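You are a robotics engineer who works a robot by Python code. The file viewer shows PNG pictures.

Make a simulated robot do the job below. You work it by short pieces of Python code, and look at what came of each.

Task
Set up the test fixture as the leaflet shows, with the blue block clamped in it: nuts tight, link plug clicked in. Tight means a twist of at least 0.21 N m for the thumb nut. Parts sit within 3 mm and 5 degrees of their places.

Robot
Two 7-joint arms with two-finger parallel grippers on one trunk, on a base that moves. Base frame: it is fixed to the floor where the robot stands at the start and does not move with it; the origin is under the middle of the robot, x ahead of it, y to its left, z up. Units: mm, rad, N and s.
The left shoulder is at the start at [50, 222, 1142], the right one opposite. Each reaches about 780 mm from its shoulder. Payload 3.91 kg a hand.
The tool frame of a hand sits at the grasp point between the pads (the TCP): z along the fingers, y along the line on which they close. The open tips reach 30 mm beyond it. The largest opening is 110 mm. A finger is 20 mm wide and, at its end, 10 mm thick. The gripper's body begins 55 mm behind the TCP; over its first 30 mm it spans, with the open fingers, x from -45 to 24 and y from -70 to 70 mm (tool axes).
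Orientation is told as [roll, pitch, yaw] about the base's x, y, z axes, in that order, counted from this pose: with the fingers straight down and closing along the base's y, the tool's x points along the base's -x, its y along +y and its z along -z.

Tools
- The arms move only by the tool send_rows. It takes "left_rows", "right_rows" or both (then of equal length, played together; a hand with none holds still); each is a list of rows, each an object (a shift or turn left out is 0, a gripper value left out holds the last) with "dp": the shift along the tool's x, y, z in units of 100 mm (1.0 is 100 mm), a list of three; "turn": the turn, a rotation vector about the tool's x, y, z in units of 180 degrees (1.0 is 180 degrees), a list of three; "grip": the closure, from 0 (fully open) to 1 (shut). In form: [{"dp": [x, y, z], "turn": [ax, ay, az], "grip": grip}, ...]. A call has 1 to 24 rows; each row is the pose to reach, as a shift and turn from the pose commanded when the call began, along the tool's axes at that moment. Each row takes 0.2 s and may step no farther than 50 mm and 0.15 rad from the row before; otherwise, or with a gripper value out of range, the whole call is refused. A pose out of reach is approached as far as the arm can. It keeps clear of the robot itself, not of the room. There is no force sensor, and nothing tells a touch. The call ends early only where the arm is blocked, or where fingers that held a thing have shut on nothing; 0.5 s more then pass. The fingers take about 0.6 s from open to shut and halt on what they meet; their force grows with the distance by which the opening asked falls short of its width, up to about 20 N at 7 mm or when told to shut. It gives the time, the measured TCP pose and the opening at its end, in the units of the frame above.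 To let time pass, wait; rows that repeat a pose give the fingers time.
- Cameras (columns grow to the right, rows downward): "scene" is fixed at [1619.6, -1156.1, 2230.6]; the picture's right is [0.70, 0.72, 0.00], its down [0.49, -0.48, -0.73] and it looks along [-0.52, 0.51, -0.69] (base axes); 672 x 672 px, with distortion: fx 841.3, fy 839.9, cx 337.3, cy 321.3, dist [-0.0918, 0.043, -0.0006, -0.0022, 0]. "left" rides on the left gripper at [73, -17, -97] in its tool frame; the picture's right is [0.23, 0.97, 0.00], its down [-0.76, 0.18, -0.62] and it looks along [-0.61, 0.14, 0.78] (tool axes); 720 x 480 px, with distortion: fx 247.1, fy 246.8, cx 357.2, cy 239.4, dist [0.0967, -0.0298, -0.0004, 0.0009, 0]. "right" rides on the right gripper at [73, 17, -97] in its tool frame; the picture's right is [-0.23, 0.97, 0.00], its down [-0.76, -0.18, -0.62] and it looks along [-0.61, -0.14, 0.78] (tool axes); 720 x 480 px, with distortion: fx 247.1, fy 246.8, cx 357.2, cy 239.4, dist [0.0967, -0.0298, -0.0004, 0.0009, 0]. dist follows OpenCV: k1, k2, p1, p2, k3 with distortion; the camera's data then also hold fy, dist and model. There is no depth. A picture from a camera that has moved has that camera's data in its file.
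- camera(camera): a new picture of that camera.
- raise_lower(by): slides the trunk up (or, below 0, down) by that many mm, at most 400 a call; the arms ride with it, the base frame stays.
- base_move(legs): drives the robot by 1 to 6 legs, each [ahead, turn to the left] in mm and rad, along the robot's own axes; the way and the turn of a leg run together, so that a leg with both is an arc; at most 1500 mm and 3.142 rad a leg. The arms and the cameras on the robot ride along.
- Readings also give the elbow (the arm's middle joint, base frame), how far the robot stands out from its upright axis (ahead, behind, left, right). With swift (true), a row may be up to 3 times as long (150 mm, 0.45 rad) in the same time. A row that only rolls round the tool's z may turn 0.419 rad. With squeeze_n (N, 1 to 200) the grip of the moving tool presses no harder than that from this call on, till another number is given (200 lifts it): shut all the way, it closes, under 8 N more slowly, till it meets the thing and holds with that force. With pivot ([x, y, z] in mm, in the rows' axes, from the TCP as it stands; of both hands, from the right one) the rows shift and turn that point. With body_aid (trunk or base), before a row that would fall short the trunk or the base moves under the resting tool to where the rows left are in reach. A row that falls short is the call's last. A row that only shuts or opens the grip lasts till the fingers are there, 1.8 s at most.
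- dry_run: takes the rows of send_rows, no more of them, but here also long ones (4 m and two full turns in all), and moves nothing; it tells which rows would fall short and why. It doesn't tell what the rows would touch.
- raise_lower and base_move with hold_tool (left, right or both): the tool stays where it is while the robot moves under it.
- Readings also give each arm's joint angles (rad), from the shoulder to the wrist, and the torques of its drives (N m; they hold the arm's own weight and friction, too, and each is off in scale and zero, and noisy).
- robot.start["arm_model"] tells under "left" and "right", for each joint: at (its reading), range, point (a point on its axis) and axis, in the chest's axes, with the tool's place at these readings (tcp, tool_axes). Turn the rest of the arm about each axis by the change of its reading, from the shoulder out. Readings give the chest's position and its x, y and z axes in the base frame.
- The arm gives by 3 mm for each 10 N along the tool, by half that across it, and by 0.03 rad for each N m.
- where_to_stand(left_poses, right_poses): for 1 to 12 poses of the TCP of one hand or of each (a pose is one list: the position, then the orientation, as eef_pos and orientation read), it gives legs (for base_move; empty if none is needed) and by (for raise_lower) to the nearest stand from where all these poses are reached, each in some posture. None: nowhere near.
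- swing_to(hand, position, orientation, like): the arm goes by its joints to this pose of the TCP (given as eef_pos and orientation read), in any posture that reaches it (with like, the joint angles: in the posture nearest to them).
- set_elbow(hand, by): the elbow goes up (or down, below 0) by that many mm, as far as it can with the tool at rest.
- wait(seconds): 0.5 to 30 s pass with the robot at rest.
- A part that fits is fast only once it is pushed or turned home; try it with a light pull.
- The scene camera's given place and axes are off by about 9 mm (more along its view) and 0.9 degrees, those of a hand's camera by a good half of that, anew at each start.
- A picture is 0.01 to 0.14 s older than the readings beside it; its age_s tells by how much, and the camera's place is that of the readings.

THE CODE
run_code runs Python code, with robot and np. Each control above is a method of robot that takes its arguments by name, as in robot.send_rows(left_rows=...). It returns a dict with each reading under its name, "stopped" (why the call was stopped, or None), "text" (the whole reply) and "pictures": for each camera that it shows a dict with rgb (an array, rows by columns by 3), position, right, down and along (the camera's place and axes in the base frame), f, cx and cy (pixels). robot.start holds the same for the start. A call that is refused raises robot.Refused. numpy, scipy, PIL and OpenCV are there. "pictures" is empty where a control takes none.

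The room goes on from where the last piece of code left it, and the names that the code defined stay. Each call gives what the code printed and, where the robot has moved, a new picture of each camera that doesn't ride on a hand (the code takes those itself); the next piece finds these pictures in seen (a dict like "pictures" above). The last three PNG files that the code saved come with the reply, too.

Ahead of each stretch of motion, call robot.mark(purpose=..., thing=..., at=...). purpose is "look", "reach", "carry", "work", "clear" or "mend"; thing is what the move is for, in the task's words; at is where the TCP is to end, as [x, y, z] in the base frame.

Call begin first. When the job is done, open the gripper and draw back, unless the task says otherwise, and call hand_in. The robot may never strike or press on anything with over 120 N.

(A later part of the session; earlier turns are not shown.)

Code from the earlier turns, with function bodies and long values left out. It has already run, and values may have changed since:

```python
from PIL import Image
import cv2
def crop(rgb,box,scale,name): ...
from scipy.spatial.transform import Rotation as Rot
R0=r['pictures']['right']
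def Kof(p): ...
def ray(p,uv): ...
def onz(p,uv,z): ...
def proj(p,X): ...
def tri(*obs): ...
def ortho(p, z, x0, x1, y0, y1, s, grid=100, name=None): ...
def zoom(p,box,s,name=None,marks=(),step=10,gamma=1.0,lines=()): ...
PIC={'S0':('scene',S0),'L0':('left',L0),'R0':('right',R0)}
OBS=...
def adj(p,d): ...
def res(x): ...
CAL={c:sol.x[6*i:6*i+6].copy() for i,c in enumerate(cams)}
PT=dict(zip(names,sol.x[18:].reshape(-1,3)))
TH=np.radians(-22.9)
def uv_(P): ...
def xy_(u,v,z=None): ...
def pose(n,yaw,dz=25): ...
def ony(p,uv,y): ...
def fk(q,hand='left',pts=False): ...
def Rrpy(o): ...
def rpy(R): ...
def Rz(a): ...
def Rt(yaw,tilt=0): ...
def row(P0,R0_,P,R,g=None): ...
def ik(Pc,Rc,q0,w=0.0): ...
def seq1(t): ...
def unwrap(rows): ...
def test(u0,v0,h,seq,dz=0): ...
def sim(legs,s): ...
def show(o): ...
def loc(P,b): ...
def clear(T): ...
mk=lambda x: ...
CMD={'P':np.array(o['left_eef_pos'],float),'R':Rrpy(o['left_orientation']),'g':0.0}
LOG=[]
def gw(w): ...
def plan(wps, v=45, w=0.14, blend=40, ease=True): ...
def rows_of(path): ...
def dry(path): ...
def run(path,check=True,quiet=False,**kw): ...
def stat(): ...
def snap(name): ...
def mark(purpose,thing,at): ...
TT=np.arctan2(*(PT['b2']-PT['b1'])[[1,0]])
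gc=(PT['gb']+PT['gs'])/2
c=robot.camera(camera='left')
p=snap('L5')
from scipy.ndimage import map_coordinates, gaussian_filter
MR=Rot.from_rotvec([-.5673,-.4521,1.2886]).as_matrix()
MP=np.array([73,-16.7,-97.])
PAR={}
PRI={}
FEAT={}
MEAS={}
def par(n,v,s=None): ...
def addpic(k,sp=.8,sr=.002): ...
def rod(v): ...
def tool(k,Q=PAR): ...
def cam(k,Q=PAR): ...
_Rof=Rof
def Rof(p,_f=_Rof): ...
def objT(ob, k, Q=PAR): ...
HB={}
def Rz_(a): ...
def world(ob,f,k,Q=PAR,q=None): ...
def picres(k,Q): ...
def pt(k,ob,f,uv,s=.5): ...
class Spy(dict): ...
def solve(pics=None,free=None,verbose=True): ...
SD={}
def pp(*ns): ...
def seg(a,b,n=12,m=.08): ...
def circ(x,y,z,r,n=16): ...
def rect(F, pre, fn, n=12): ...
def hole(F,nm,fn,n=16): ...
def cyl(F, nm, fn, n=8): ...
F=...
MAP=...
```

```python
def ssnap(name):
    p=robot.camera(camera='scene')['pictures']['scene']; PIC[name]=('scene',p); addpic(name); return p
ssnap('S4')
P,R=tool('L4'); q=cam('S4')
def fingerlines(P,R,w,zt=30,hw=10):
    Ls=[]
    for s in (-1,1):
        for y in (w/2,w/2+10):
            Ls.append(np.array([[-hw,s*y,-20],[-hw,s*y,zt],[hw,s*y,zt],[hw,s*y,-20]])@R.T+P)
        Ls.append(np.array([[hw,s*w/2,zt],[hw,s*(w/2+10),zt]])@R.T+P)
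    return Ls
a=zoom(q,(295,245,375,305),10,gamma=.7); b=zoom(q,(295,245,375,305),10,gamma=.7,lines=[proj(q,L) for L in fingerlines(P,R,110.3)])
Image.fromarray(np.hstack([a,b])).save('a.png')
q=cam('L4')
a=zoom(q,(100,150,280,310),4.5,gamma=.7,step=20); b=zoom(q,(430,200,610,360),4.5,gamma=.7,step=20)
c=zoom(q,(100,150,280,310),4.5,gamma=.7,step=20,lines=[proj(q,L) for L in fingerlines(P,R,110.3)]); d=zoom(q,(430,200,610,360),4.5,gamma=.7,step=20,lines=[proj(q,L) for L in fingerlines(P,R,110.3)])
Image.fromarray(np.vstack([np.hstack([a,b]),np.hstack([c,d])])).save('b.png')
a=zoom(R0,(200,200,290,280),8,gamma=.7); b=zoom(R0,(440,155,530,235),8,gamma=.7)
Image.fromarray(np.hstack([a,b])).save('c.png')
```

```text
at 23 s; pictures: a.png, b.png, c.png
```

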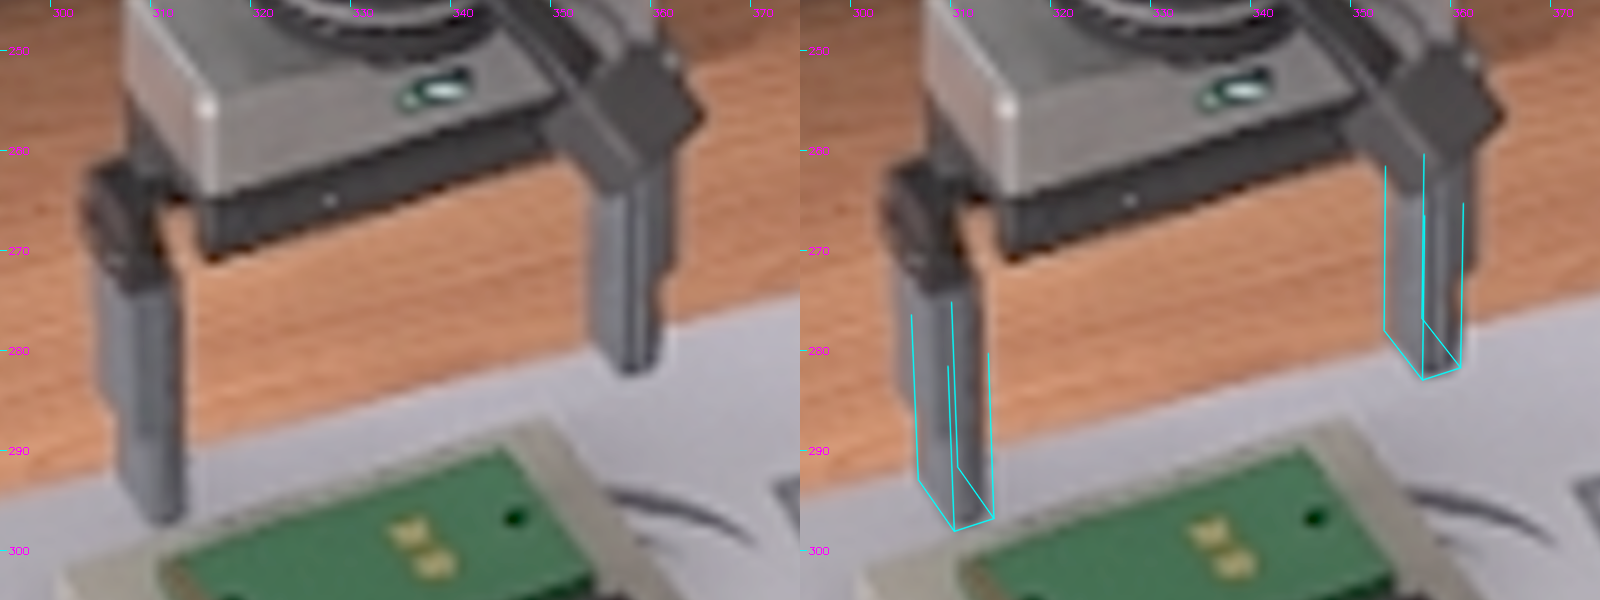

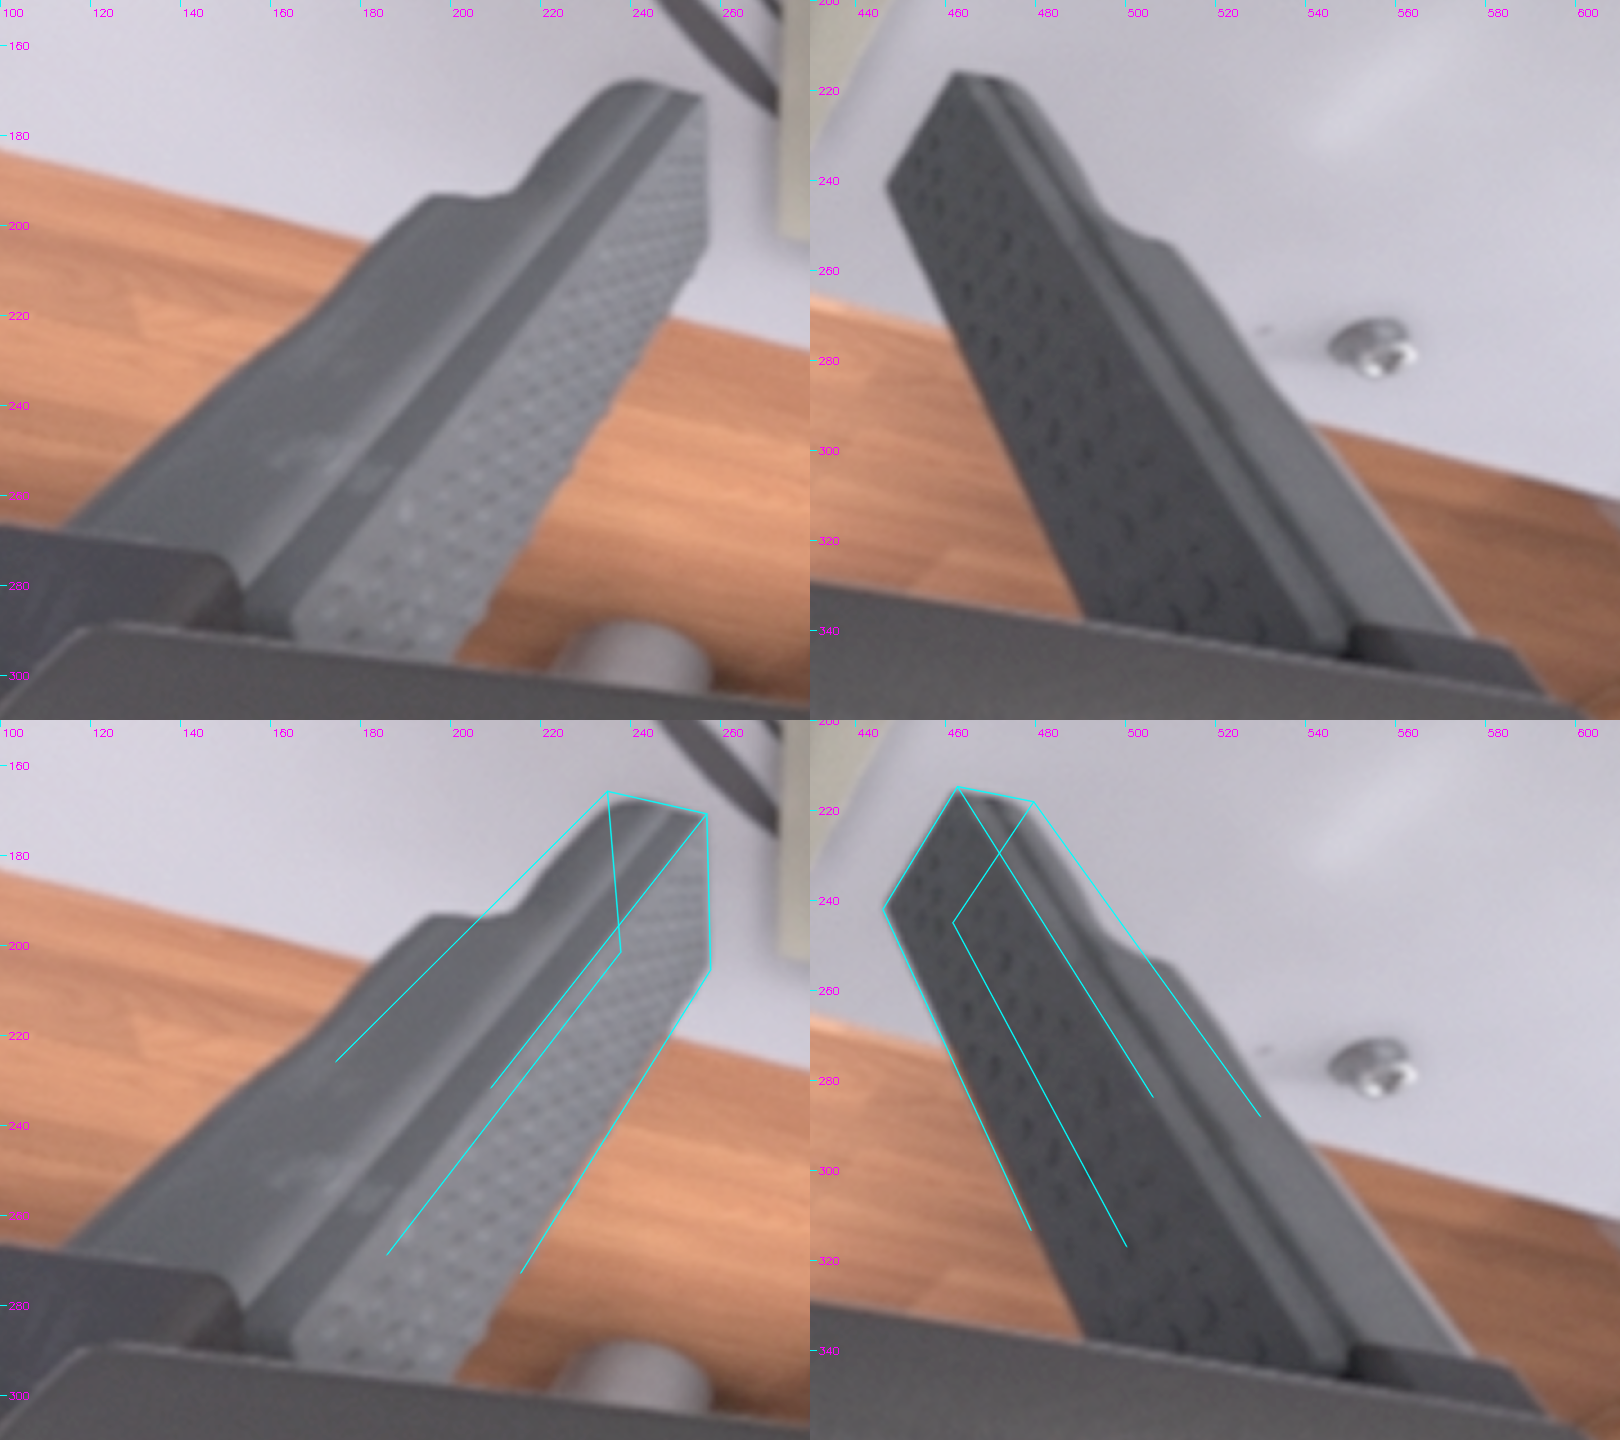

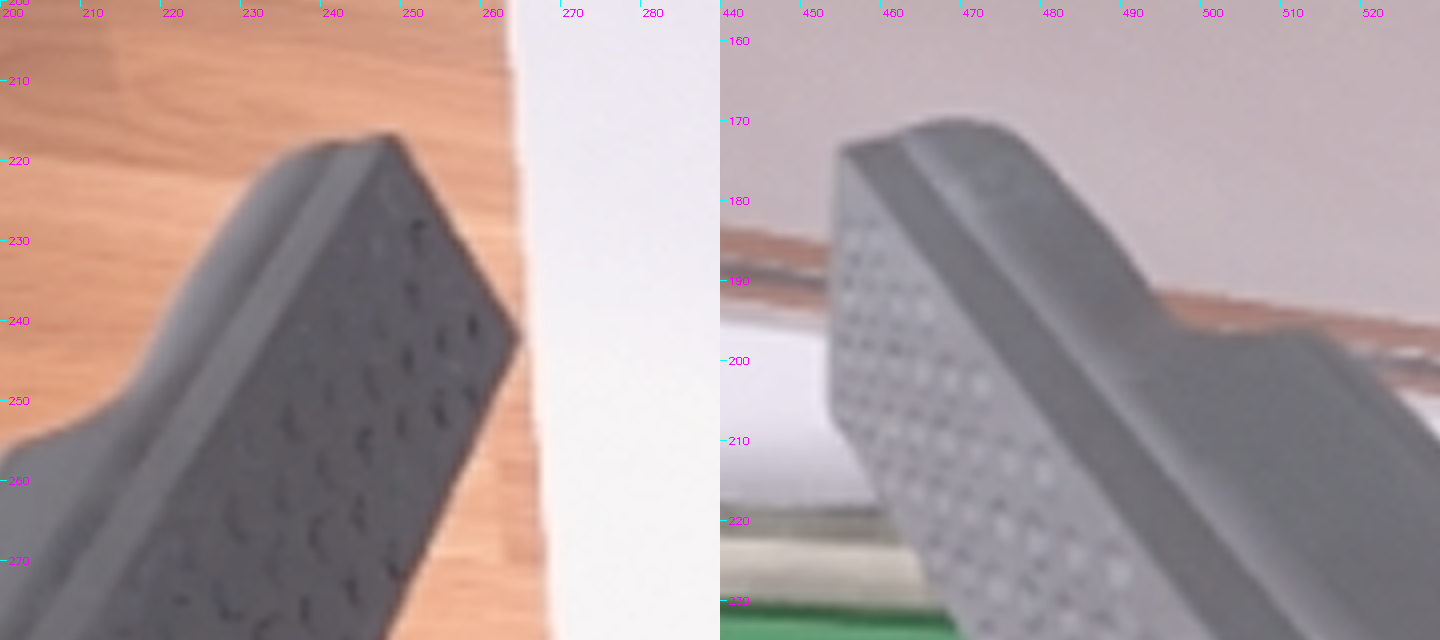

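```python
par('fing:h',[0,0,-4,0],[.1,.1,4,.0005])
def fmask(k):
    c,p=PIC[k]; m=np.zeros(p['rgb'].shape[:2],np.uint8)
    if c!='left': return m
    q=cam(k); P,R=objT('fing:h',k); w=p.get('w',110.3)
    for s in (-1,1):
        for (z0,z1,t) in ((8,30,9.5),(-40,10,15)):
            X=np.array([[x,s*y,z] for x in (-9.8,9.8) for y in (w/2,w/2+t) for z in (z0,z1)])@R.T+P
            cv2.fillConvexPoly(m,cv2.convexHull(np.round(proj(q,X)).astype(np.int32)),1)
    cv2.fillPoly(m,[np.array([[0,300],[120,287],[360,310],[600,350],[720,400],[720,480],[0,480]])],1)
    return cv2.dilate(m,np.ones((7,7),np.uint8))
def edges(k,ob,fs,r=3,s=.5,thr=4,keep=None,pol=0,mask=None):
    q=cam(k); p=PIC[k][1]
    if 'fl' not in p: p['fl']=gaussian_filter(p['rgb'].astype(float),(.5,.5,0))
    im=p['fl']; fm=fmask(k) if mask is None else fmask(k)|mask; H,W=fm.shape; t=np.arange(-r-1,r+1.01,.25)
    for f in (fs.split() if isinstance(fs,str) else fs):
        uv=proj(q,world(ob,f,k,PAR,q)); closed=np.linalg.norm(uv[0]-uv[-1])<1e-6
        if closed: uv=uv[:-1]; tg=np.roll(uv,-1,0)-np.roll(uv,1,0)
        else: tg=np.gradient(uv,axis=0)
        sp=np.linalg.norm(tg,axis=1,keepdims=True)/(2 if closed else 1); tg=tg/np.maximum(np.linalg.norm(tg,axis=1,keepdims=True),1e-9); n=np.c_[-tg[:,1],tg[:,0]]
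        I,Uv,N=[],[],[]
        for i in range(len(uv)):
            x,y=uv[i]
            if not(4<x<W-5 and 4<y<H-5) or fm[int(y),int(x)] or (keep and not keep(x,y)): continue
            prof=0
            for a in (-1,0,1):
                pts=uv[i]+t[:,None]*n[i]+a*tg[i]*min(1,sp[i,0]/3)
                prof=prof+np.array([map_coordinates(im[...,c],[pts[:,1],pts[:,0]],order=1,mode='nearest') for c in range(3)]).T/3
            d=gaussian_filter(prof,(2,0),order=(1,0),mode='nearest')*4; g=np.linalg.norm(d,axis=1)
            if pol: g=g*(np.sign(d.sum(1))==pol)
            pk=[j for j in range(4,len(t)-4) if g[j]>=g[j-1] and g[j]>g[j+1] and g[j]>thr]
            if not pk: continue
            j=max(pk,key=lambda j:g[j]*np.exp(-.5*(t[j]/r)**2)); den=g[j-1]-2*g[j]+g[j+1]; tt=t[j]+.25*.5*(g[j-1]-g[j+1])/den
            I.append(i); Uv.append(uv[i]+tt*n[i]); N.append(n[i]/s*min(1,np.sqrt(sp[i,0]/2.5)))
        if I: MEAS[k][(ob,f)]=(np.array(I),np.array(Uv),np.array(N))
        else: MEAS[k].pop((ob,f),None)
def over(k,obs,box,s,name=None,gamma=.8,step=20,dots=True,only=None):
    q=cam(k); Ls=[]; Ms=[]
    for ob in obs:
        for f in FEAT[ob.split(':')[0]]:
            if only and f not in only: continue
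            uv=proj(q,world(ob,f,k,PAR,q))
            if f[0]!='.': Ls.append(uv)
            elif ob[:5] in('plate','fing:') and f[1] in 'bs01' and f[-1] not in 'LR': Ms.append(uv[0])
    im0=zoom(q,box,s,gamma=gamma,step=step); im=zoom(q,box,s,gamma=gamma,step=step,lines=Ls,marks=Ms); im=cv2.addWeighted(im0,.35,im,.65,0)
    if dots:
        for (ob,f),m in MEAS[k].items():
            for u in m[1]: cv2.circle(im,(int((u[0]-box[0])*s),int((u[1]-box[1])*s)),1,(255,60,0),-1)
    if name: Image.fromarray(im).save(name)
    return im
for r_ in (4,2):
    edges('L4','green:0','R B L b s',r_); edges('L4','green:0','F',r_); edges('L4','nest:0','R B L F b',r_); edges('L4','tray:0','B L',r_)
    edges('L3','green:0','B L F b',r_); edges('L3','nest:0','B F b',r_); edges('L3','bar:0','B L F R 1 2',r_)
    edges('L3','nut:1','h',r_); edges('L3','nut:2','h',r_); edges('L3','spacer:2','h',r_)
    edges('L3','nut:1','o',r_,keep=lambda x,y:(y-173)-(x-291)*.3>0); edges('L3','nut:2','o',r_,keep=lambda x,y:(y-72)*.4-(x-267)>0); edges('L3','spacer:2','o',r_,keep=lambda x,y:(y-143)*.7-(x-210)>0)
    edges('L2','plate:0','R B L',r_); edges('S0','plate:0','B L',2)
    solve()
pp(*[n for n in PAR if n[0]!='d'])
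ALL=['green:0','nest:0','bar:0','tray:0','nut:1','nut:2','spacer:1','spacer:2']
over('L4',ALL+['fing:h'],(210,0,550,260),4.5,'a.png'); over('L3',ALL,(150,0,390,300),4.5,'b.png'); over('L2',['plate:0'],(220,40,440,240),6,'c.png');
```

```text
{'S0': 0.32, 'L0': 0.55, 'R0': 0.44, 'L2': 0.49, 'L3': 0.36, 'L4': 0.31}
{'S0': 0.35, 'L0': 0.54, 'R0': 0.46, 'L2': 0.47, 'L3': 0.33, 'L4': 0.36}
mscene [-0.1993 -2.7173  7.1158  0.     -0.0136  0.0008] +- [4.386 4.356 4.723 0.002 0.002 0.003]
mright [ 2.7131 -0.3567  1.06   -0.0018  0.0063 -0.0005] +- [2.117 2.336 2.282 0.004 0.004 0.004]
mleft [-2.7746 -2.0822  1.691   0.0008  0.003  -0.004 ] +- [0.388 0.367 2.17  0.002 0.002 0.002]
pitch [ 74.04 103.86] +- [0.223 0.341]
pl [170.01 108.45 -37.86  -8.86  22.69  70.79] +- [0.58  0.416 0.371 0.367 0.83  0.79 ]
so [57.86 33.76 16.56 17.98 40.   18.  ] +- [0.769 0.73  1.309 1.513 5.    5.   ]
gr [ 49.41  91.38 -37.43   5.02   3.11] +- [0.212 0.291 0.15  0.089 0.101]
ne [ 50.03  92.13 -37.43   5.31   3.3 ] +- [0.205 0.297 0.143 0.058 5.   ]
ba [131.69  24.62   4.06] +- [0.446 0.186 0.07 ]
tr [279.23 129.52] +- [0.758 0.462]
nu [14.77  4.08] +- [0.109 0.07 ]
spc [9.6  4.02] +- [0.174 0.105]
fi [9.43] +- [0.215]
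soh [2.4] +- [1.]
fing:h [ 0.0114 -0.0079 -8.1673 -0.    ] +- [0.099 0.099 2.189 0.   ]
plate:0 [ 796.2963 -468.0894  892.5771   -0.399 ] +- [0.687 0.693 2.347 0.003]
green:0 [ 535.179  -156.7466  898.8626   -0.3101] +- [0.656 0.617 2.291 0.003]
nest:0 [ 596.6165 -178.1323  906.7929   -0.3202] +- [0.585 0.584 2.272 0.003]
bar:0 [ 676.8916 -252.0937  901.0875   -0.3189] +- [0.538 0.567 2.302 0.003]
tray:0 [ 629.889  -189.2659  890.678    -0.3191] +- [0.584 0.602 2.332 0.002]
nut:1 [ 661.7416 -203.6965  906.1993   -0.    ] +- [0.589 0.639 2.361 0.   ]
nut:2 [ 730.7182 -222.8831  905.3266    0.    ] +- [0.565 0.682 2.397 0.   ]
spacer:1 [ 665.071  -160.3086  937.1948    0.    ] +- [1.229 1.031 2.474 0.   ]
spacer:2 [ 707.8985 -174.174   936.938     0.    ] +- [0.656 1.709 3.328 0.   ]
pt:scr1 [ 402.6    -338.5111  880.4028    0.    ] +- [1.004 0.913 2.453 0.   ]
pt:scr2 [616.7945 172.2107 879.1617   0.    ] +- [1.403 2.005 2.804 0.   ]
at 23 s; pictures: a.png, b.png, c.png
```

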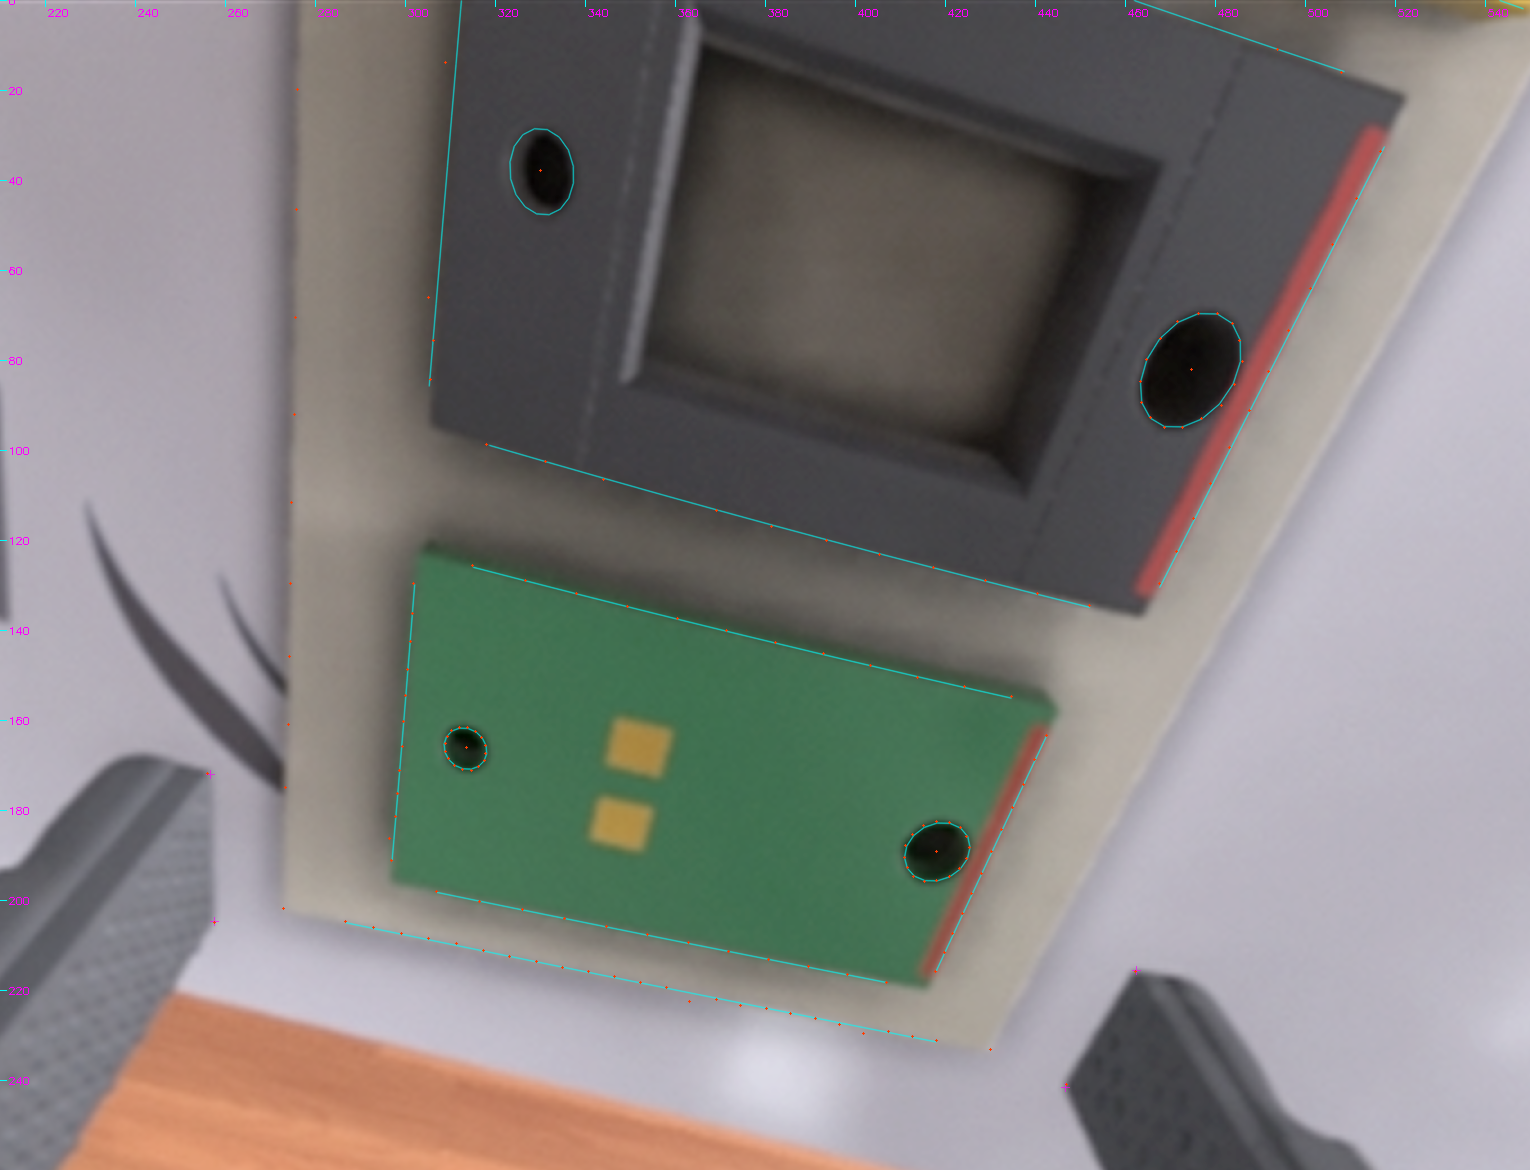

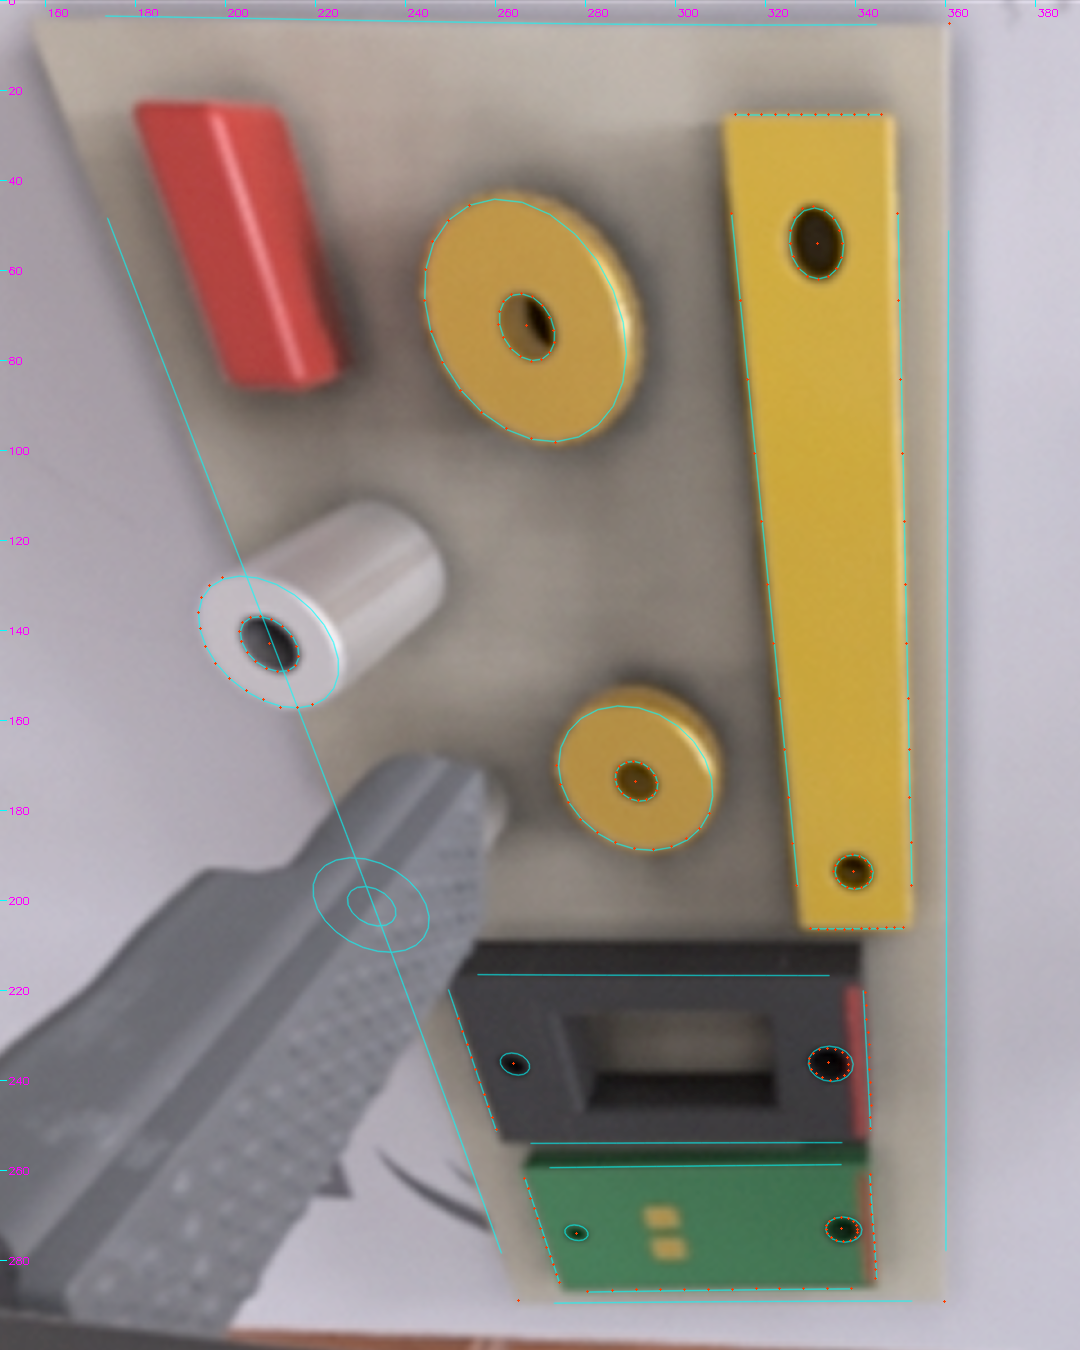

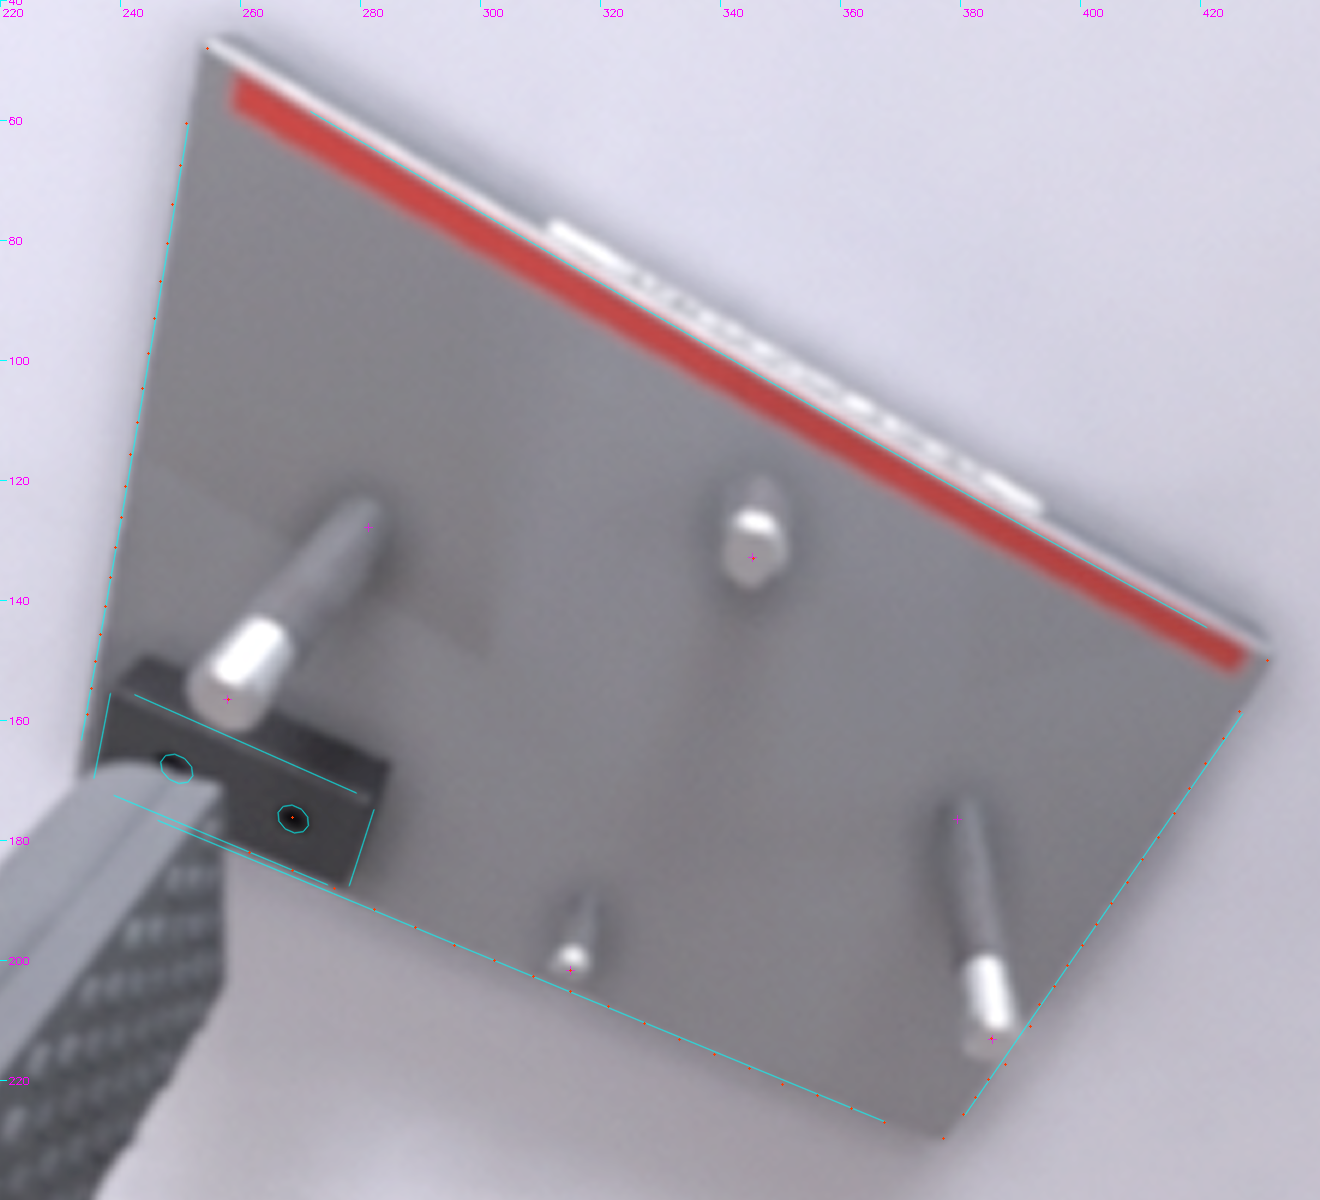

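```python
PRI['fing:h']=(np.array([0,0,-8.2,0]),np.array([.1,.1,.1,.0005])); TIP=21.8
BIAS={'P':np.zeros(3),'r':np.zeros(3)}
def setbias(k,gr=.7):
    P,R=tool(k); c=PIC[k][1]['cmd']; BIAS['P']=P-c['P']; BIAS['r']=(1-gr)*BIAS['r']+gr*Rot.from_matrix(R@c['R'].T).as_rotvec(); print('bias',BIAS['P'],BIAS['r']*1000)
def W(P,R=None,w=None): return (np.asarray(P,float)-BIAS['P'],None if R is None else rod(-BIAS['r'])@R,w)
def grip(w,**kw): return run([(CMD['P'],CMD['R'],gw(w))],check=False,**kw)
def look(k): snap(k); addpic(k)
setbias('L4')
g=PAR['green:0']; tz=PAR['tray:0'][2]; G=np.r_[g[:2],tz+1.5+TIP]
mark('reach','green board',G)
run(plan([W(G,Rt(g[3]+np.pi),104)],v=18))
look('L6')
for r_ in (6,2.5):
    edges('L6','green:0','R L b s',r_); edges('L6','tray:0','L',r_); edges('L6','nest:0','L',r_); solve(['L6'],['dL6'])
pp('dL6'); print(tool('L6')[0],G); setbias('L6')
over('L6',ALL+['fing:h'],(180,40,560,320),4,'a.png');
```

```text
bias [ 1.72  3.64 -1.6 ] [-3.86 -1.86  1.03]
t 24.7 pos [ 534.1 -159.3  916.3] err [0.65 1.09 0.72] rot(mrad) [-1.  4. -1.] w 103.1 q [ 1.7   2.22 -1.73  1.81 -1.66  1.54 -0.56] tau [-1.44 -1.88  7.11  0.93  0.31  0.12 -0.12] chest [297.1, -732.7, 1142.0]
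{'L6': 0.64}
{'L6': 0.65}
dL6 [ 0.4225 -0.4448 -0.3004 -0.0009 -0.003  -0.0005] +- [0.08  0.086 0.158 0.002 0.002 0.001]
[ 533.99 -159.71  915.71] [ 535.18 -156.75  913.98]
bias [0.54 0.67 0.13] [-2.79  0.63 -0.68]
at 25 s; pictures: scene, a.png
```

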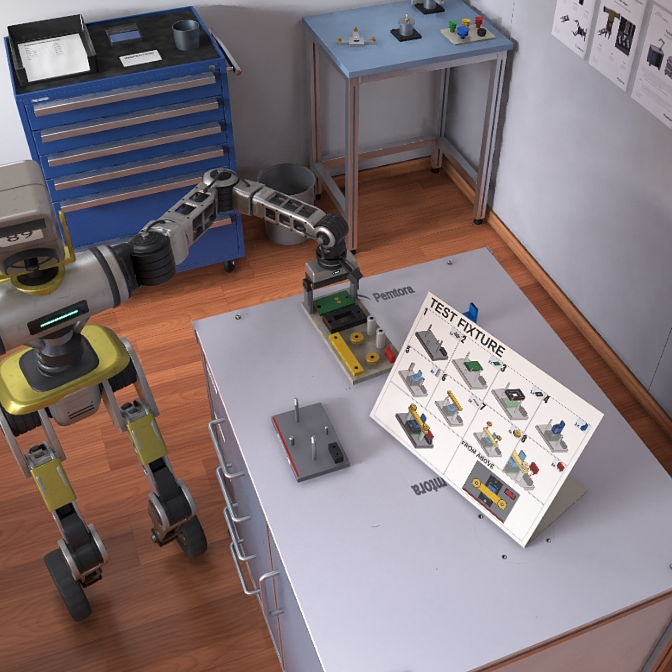

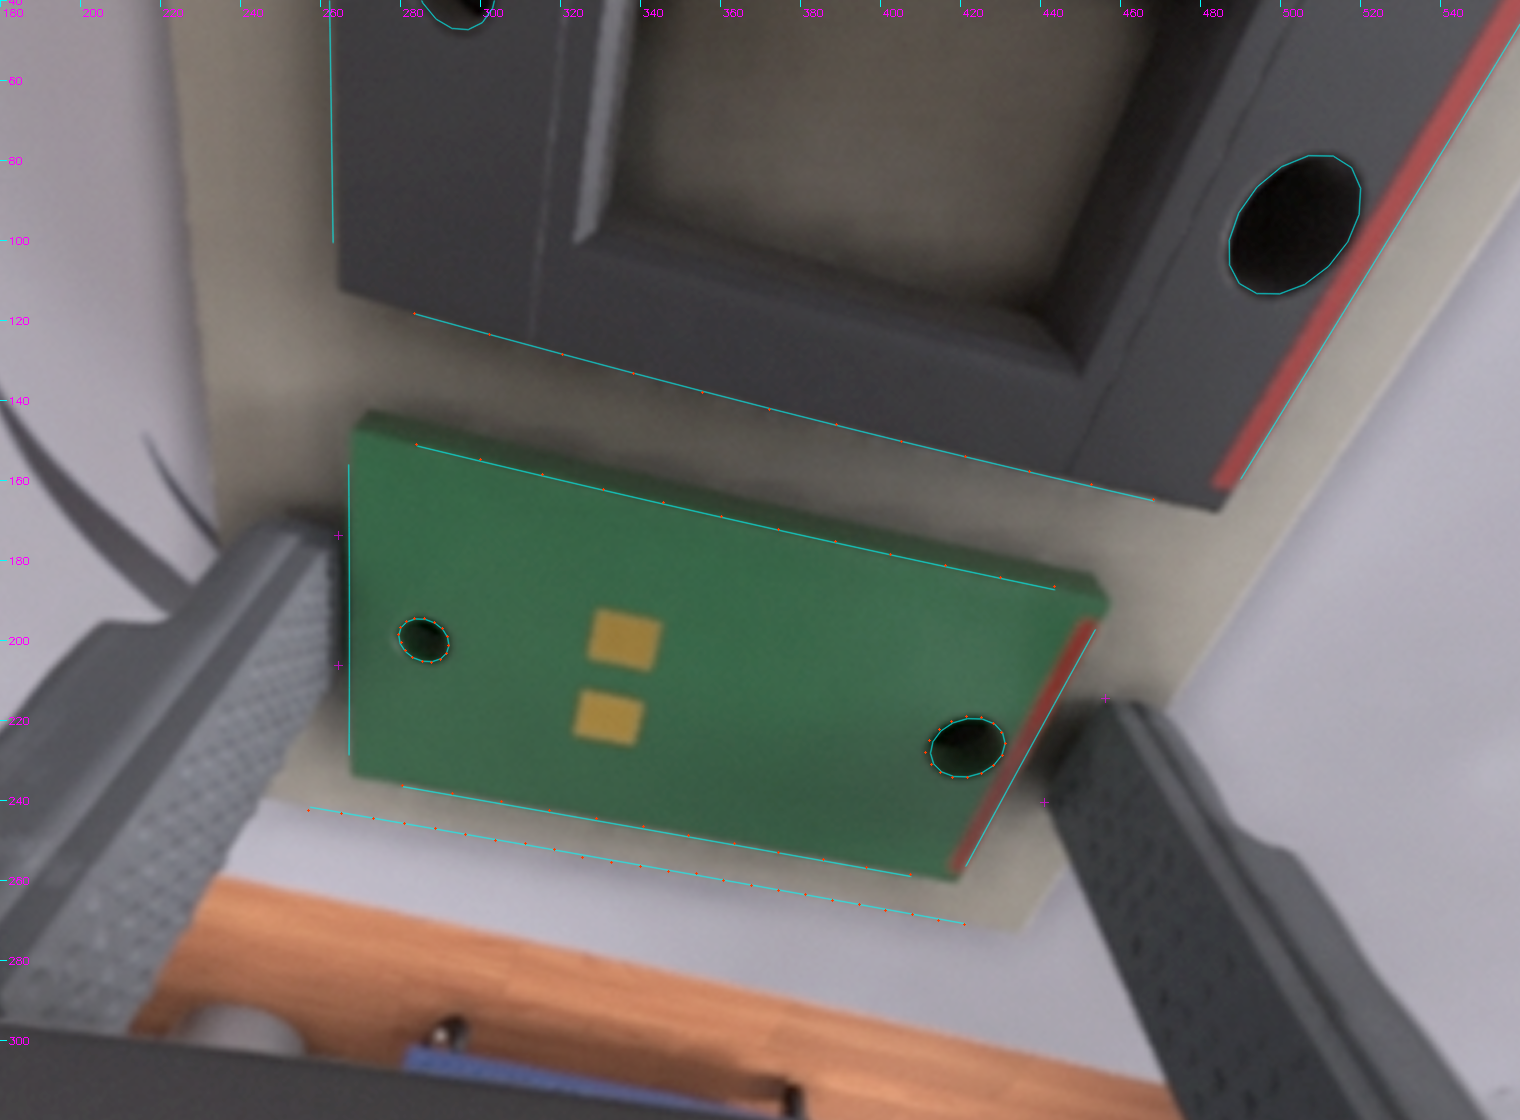

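```python
pa=plan([W(G,Rt(g[3]+np.pi))]); pa.append((pa[-1][0],pa[-1][1],1.0))
run(pa)
look('L7')
def inhand(ob,src,k,B=None,s=(3,3,3,.03,.02,.02)):
    P,R=tool(k); Po,Ro=objT(src,k); B=R.T@Ro if B is None else B; HB[ob]=B
    par(ob,np.r_[B.T@R.T@(Po-P),0,0,0],s)
B180=Rt(np.pi).T
for r_ in (5,2.5):
    edges('L7','tray:0','L',r_); edges('L7','nest:0','L b F',r_); solve(['L7'],['dL7'])
inhand('green:h','green:0','L7',B180)
for r_ in (5,2):
    edges('L7','green:h','R L b s',r_); solve(['L7'],['green:h'])
pp('dL7','green:h'); print(tool('L7')[0],G); setbias('L7')
over('L7',['green:h','nest:0','tray:0','fing:h'],(180,40,560,320),4,'a.png');
```

```text
t 25.8 pos [ 533.3 -157.4  916.2] err [-1.34  0.02  2.35] rot(mrad) [-1.  0.  4.] w 92.0 q [ 1.7   2.22 -1.73  1.79 -1.66  1.53 -0.56] tau [-1.26 -1.67  6.03  0.97  0.31  0.   -0.1 ] chest [297.0, -732.8, 1142.0]
{'L7': 0.56}
{'L7': 0.55}
{'L7': 0.53}
{'L7': 0.49}
dL7 [ 0.6602 -0.9687 -0.9996  0.0007 -0.0012  0.0024] +- [0.104 0.162 0.159 0.002 0.002 0.001]
green:h [ -0.2663   0.0076 -17.1992  -0.0011   0.0032   0.0107] +- [0.176 0.117 0.299 0.006 0.01  0.006]
[ 534.33 -157.66  915.21] [ 535.18 -156.75  913.98]
bias [-0.31 -0.24  1.36] [-1.22 -0.38  4.88]
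at 26 s; pictures: scene, a.png
```

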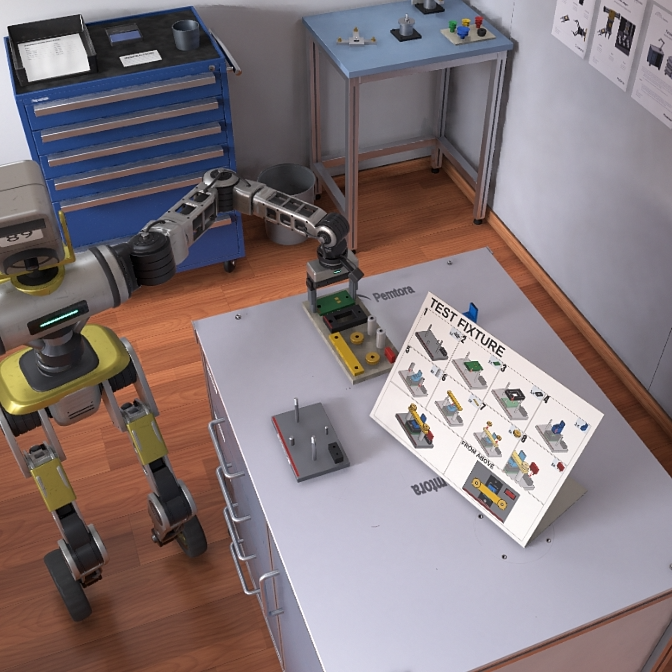

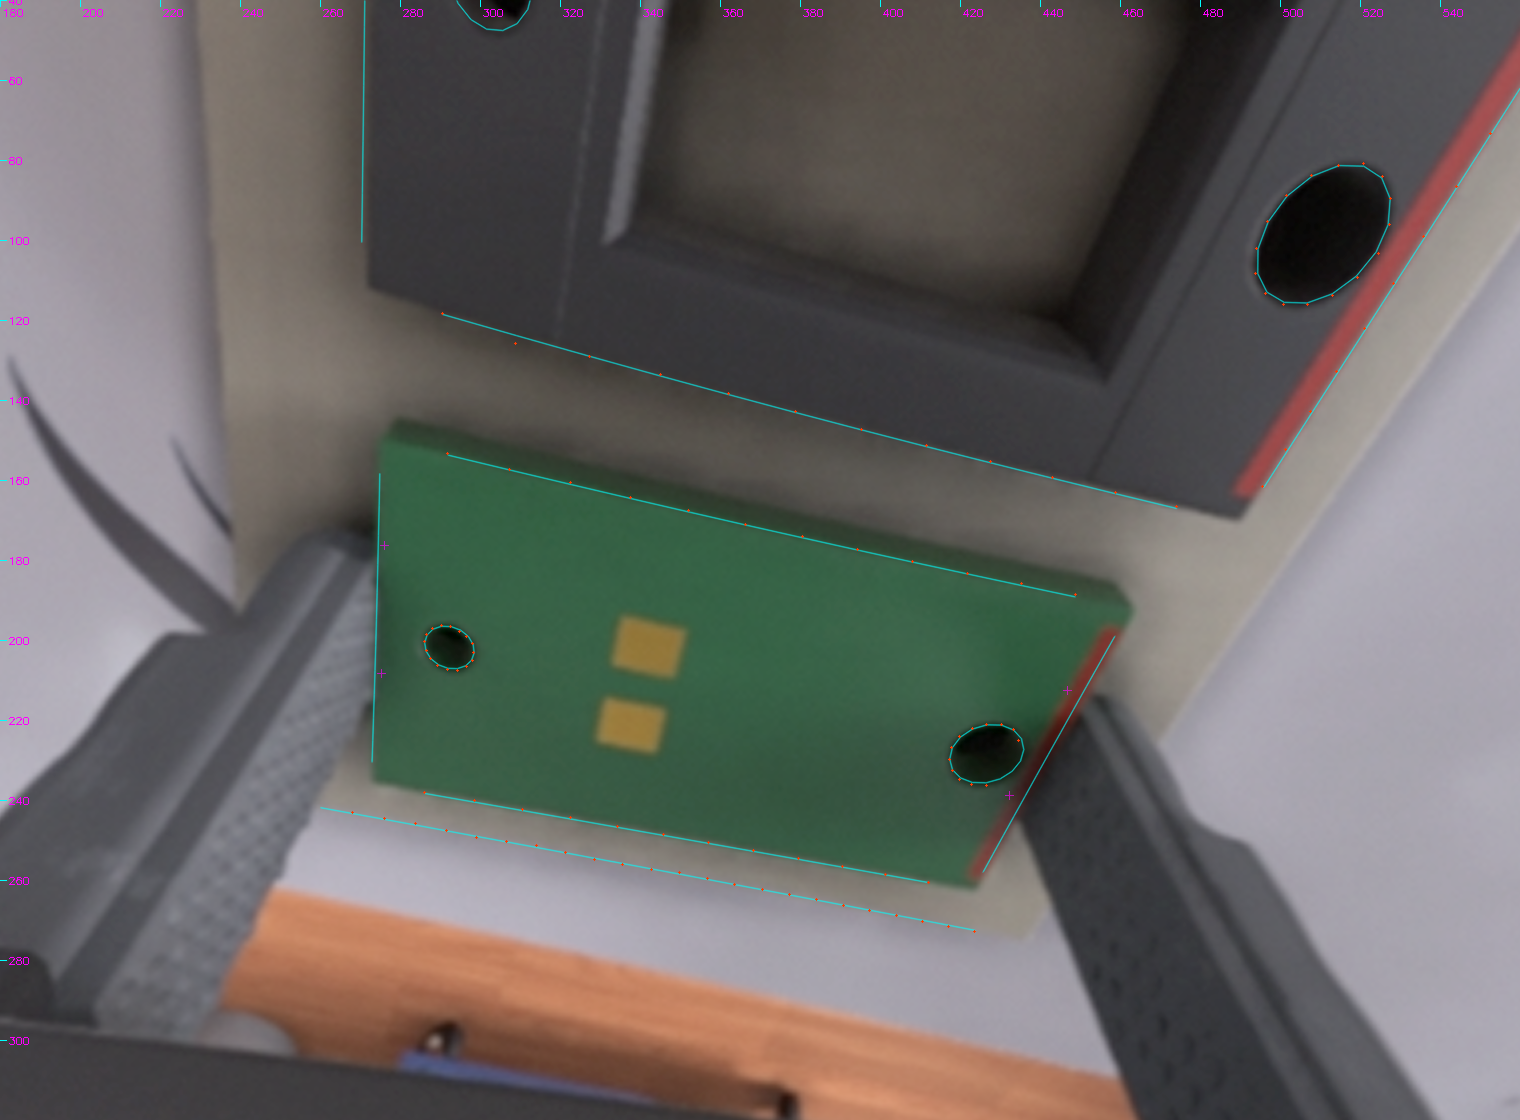

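```python
def PL(x,y,z): P,R=objT('plate:0',None); return P+R@np.array([x,y,z],float)
def tcp_for(ob,Po,yaw):
    v=PAR[ob]; B=HB[ob]; Rh=B@rod([v[4],v[5],0])@Rz_(v[3]); R=Rz_(yaw)@Rh.T; return np.asarray(Po)-R@B@v[:3],R
py=PAR['plate:0'][3]
mark('carry','green board',PL(0,0,25))
BIAS['P']=np.array([0.,0,0]); BIAS['r']=np.array([0,0,.003])
run(plan([(CMD['P']+[0,0,85],),W(PL(-25,0,112),Rt(py+np.pi))],blend=[(40,80)]))
look('L8')
over('L8',['green:h','plate:0'],(180,0,560,300),4,'a.png');
```

```text
t 28.7 pos [ 774.5 -460.2 1003.4] err [ 1.24 -1.82 -1.18] rot(mrad) [3. 4. 2.] w 92.0 q [ 1.62  1.18 -1.46  1.78 -1.52  1.72  0.36] tau [10.52 -0.28  7.41  0.19  0.14  0.02 -0.16] chest [296.9, -734.0, 1142.0]
at 29 s; pictures: scene, a.png
```

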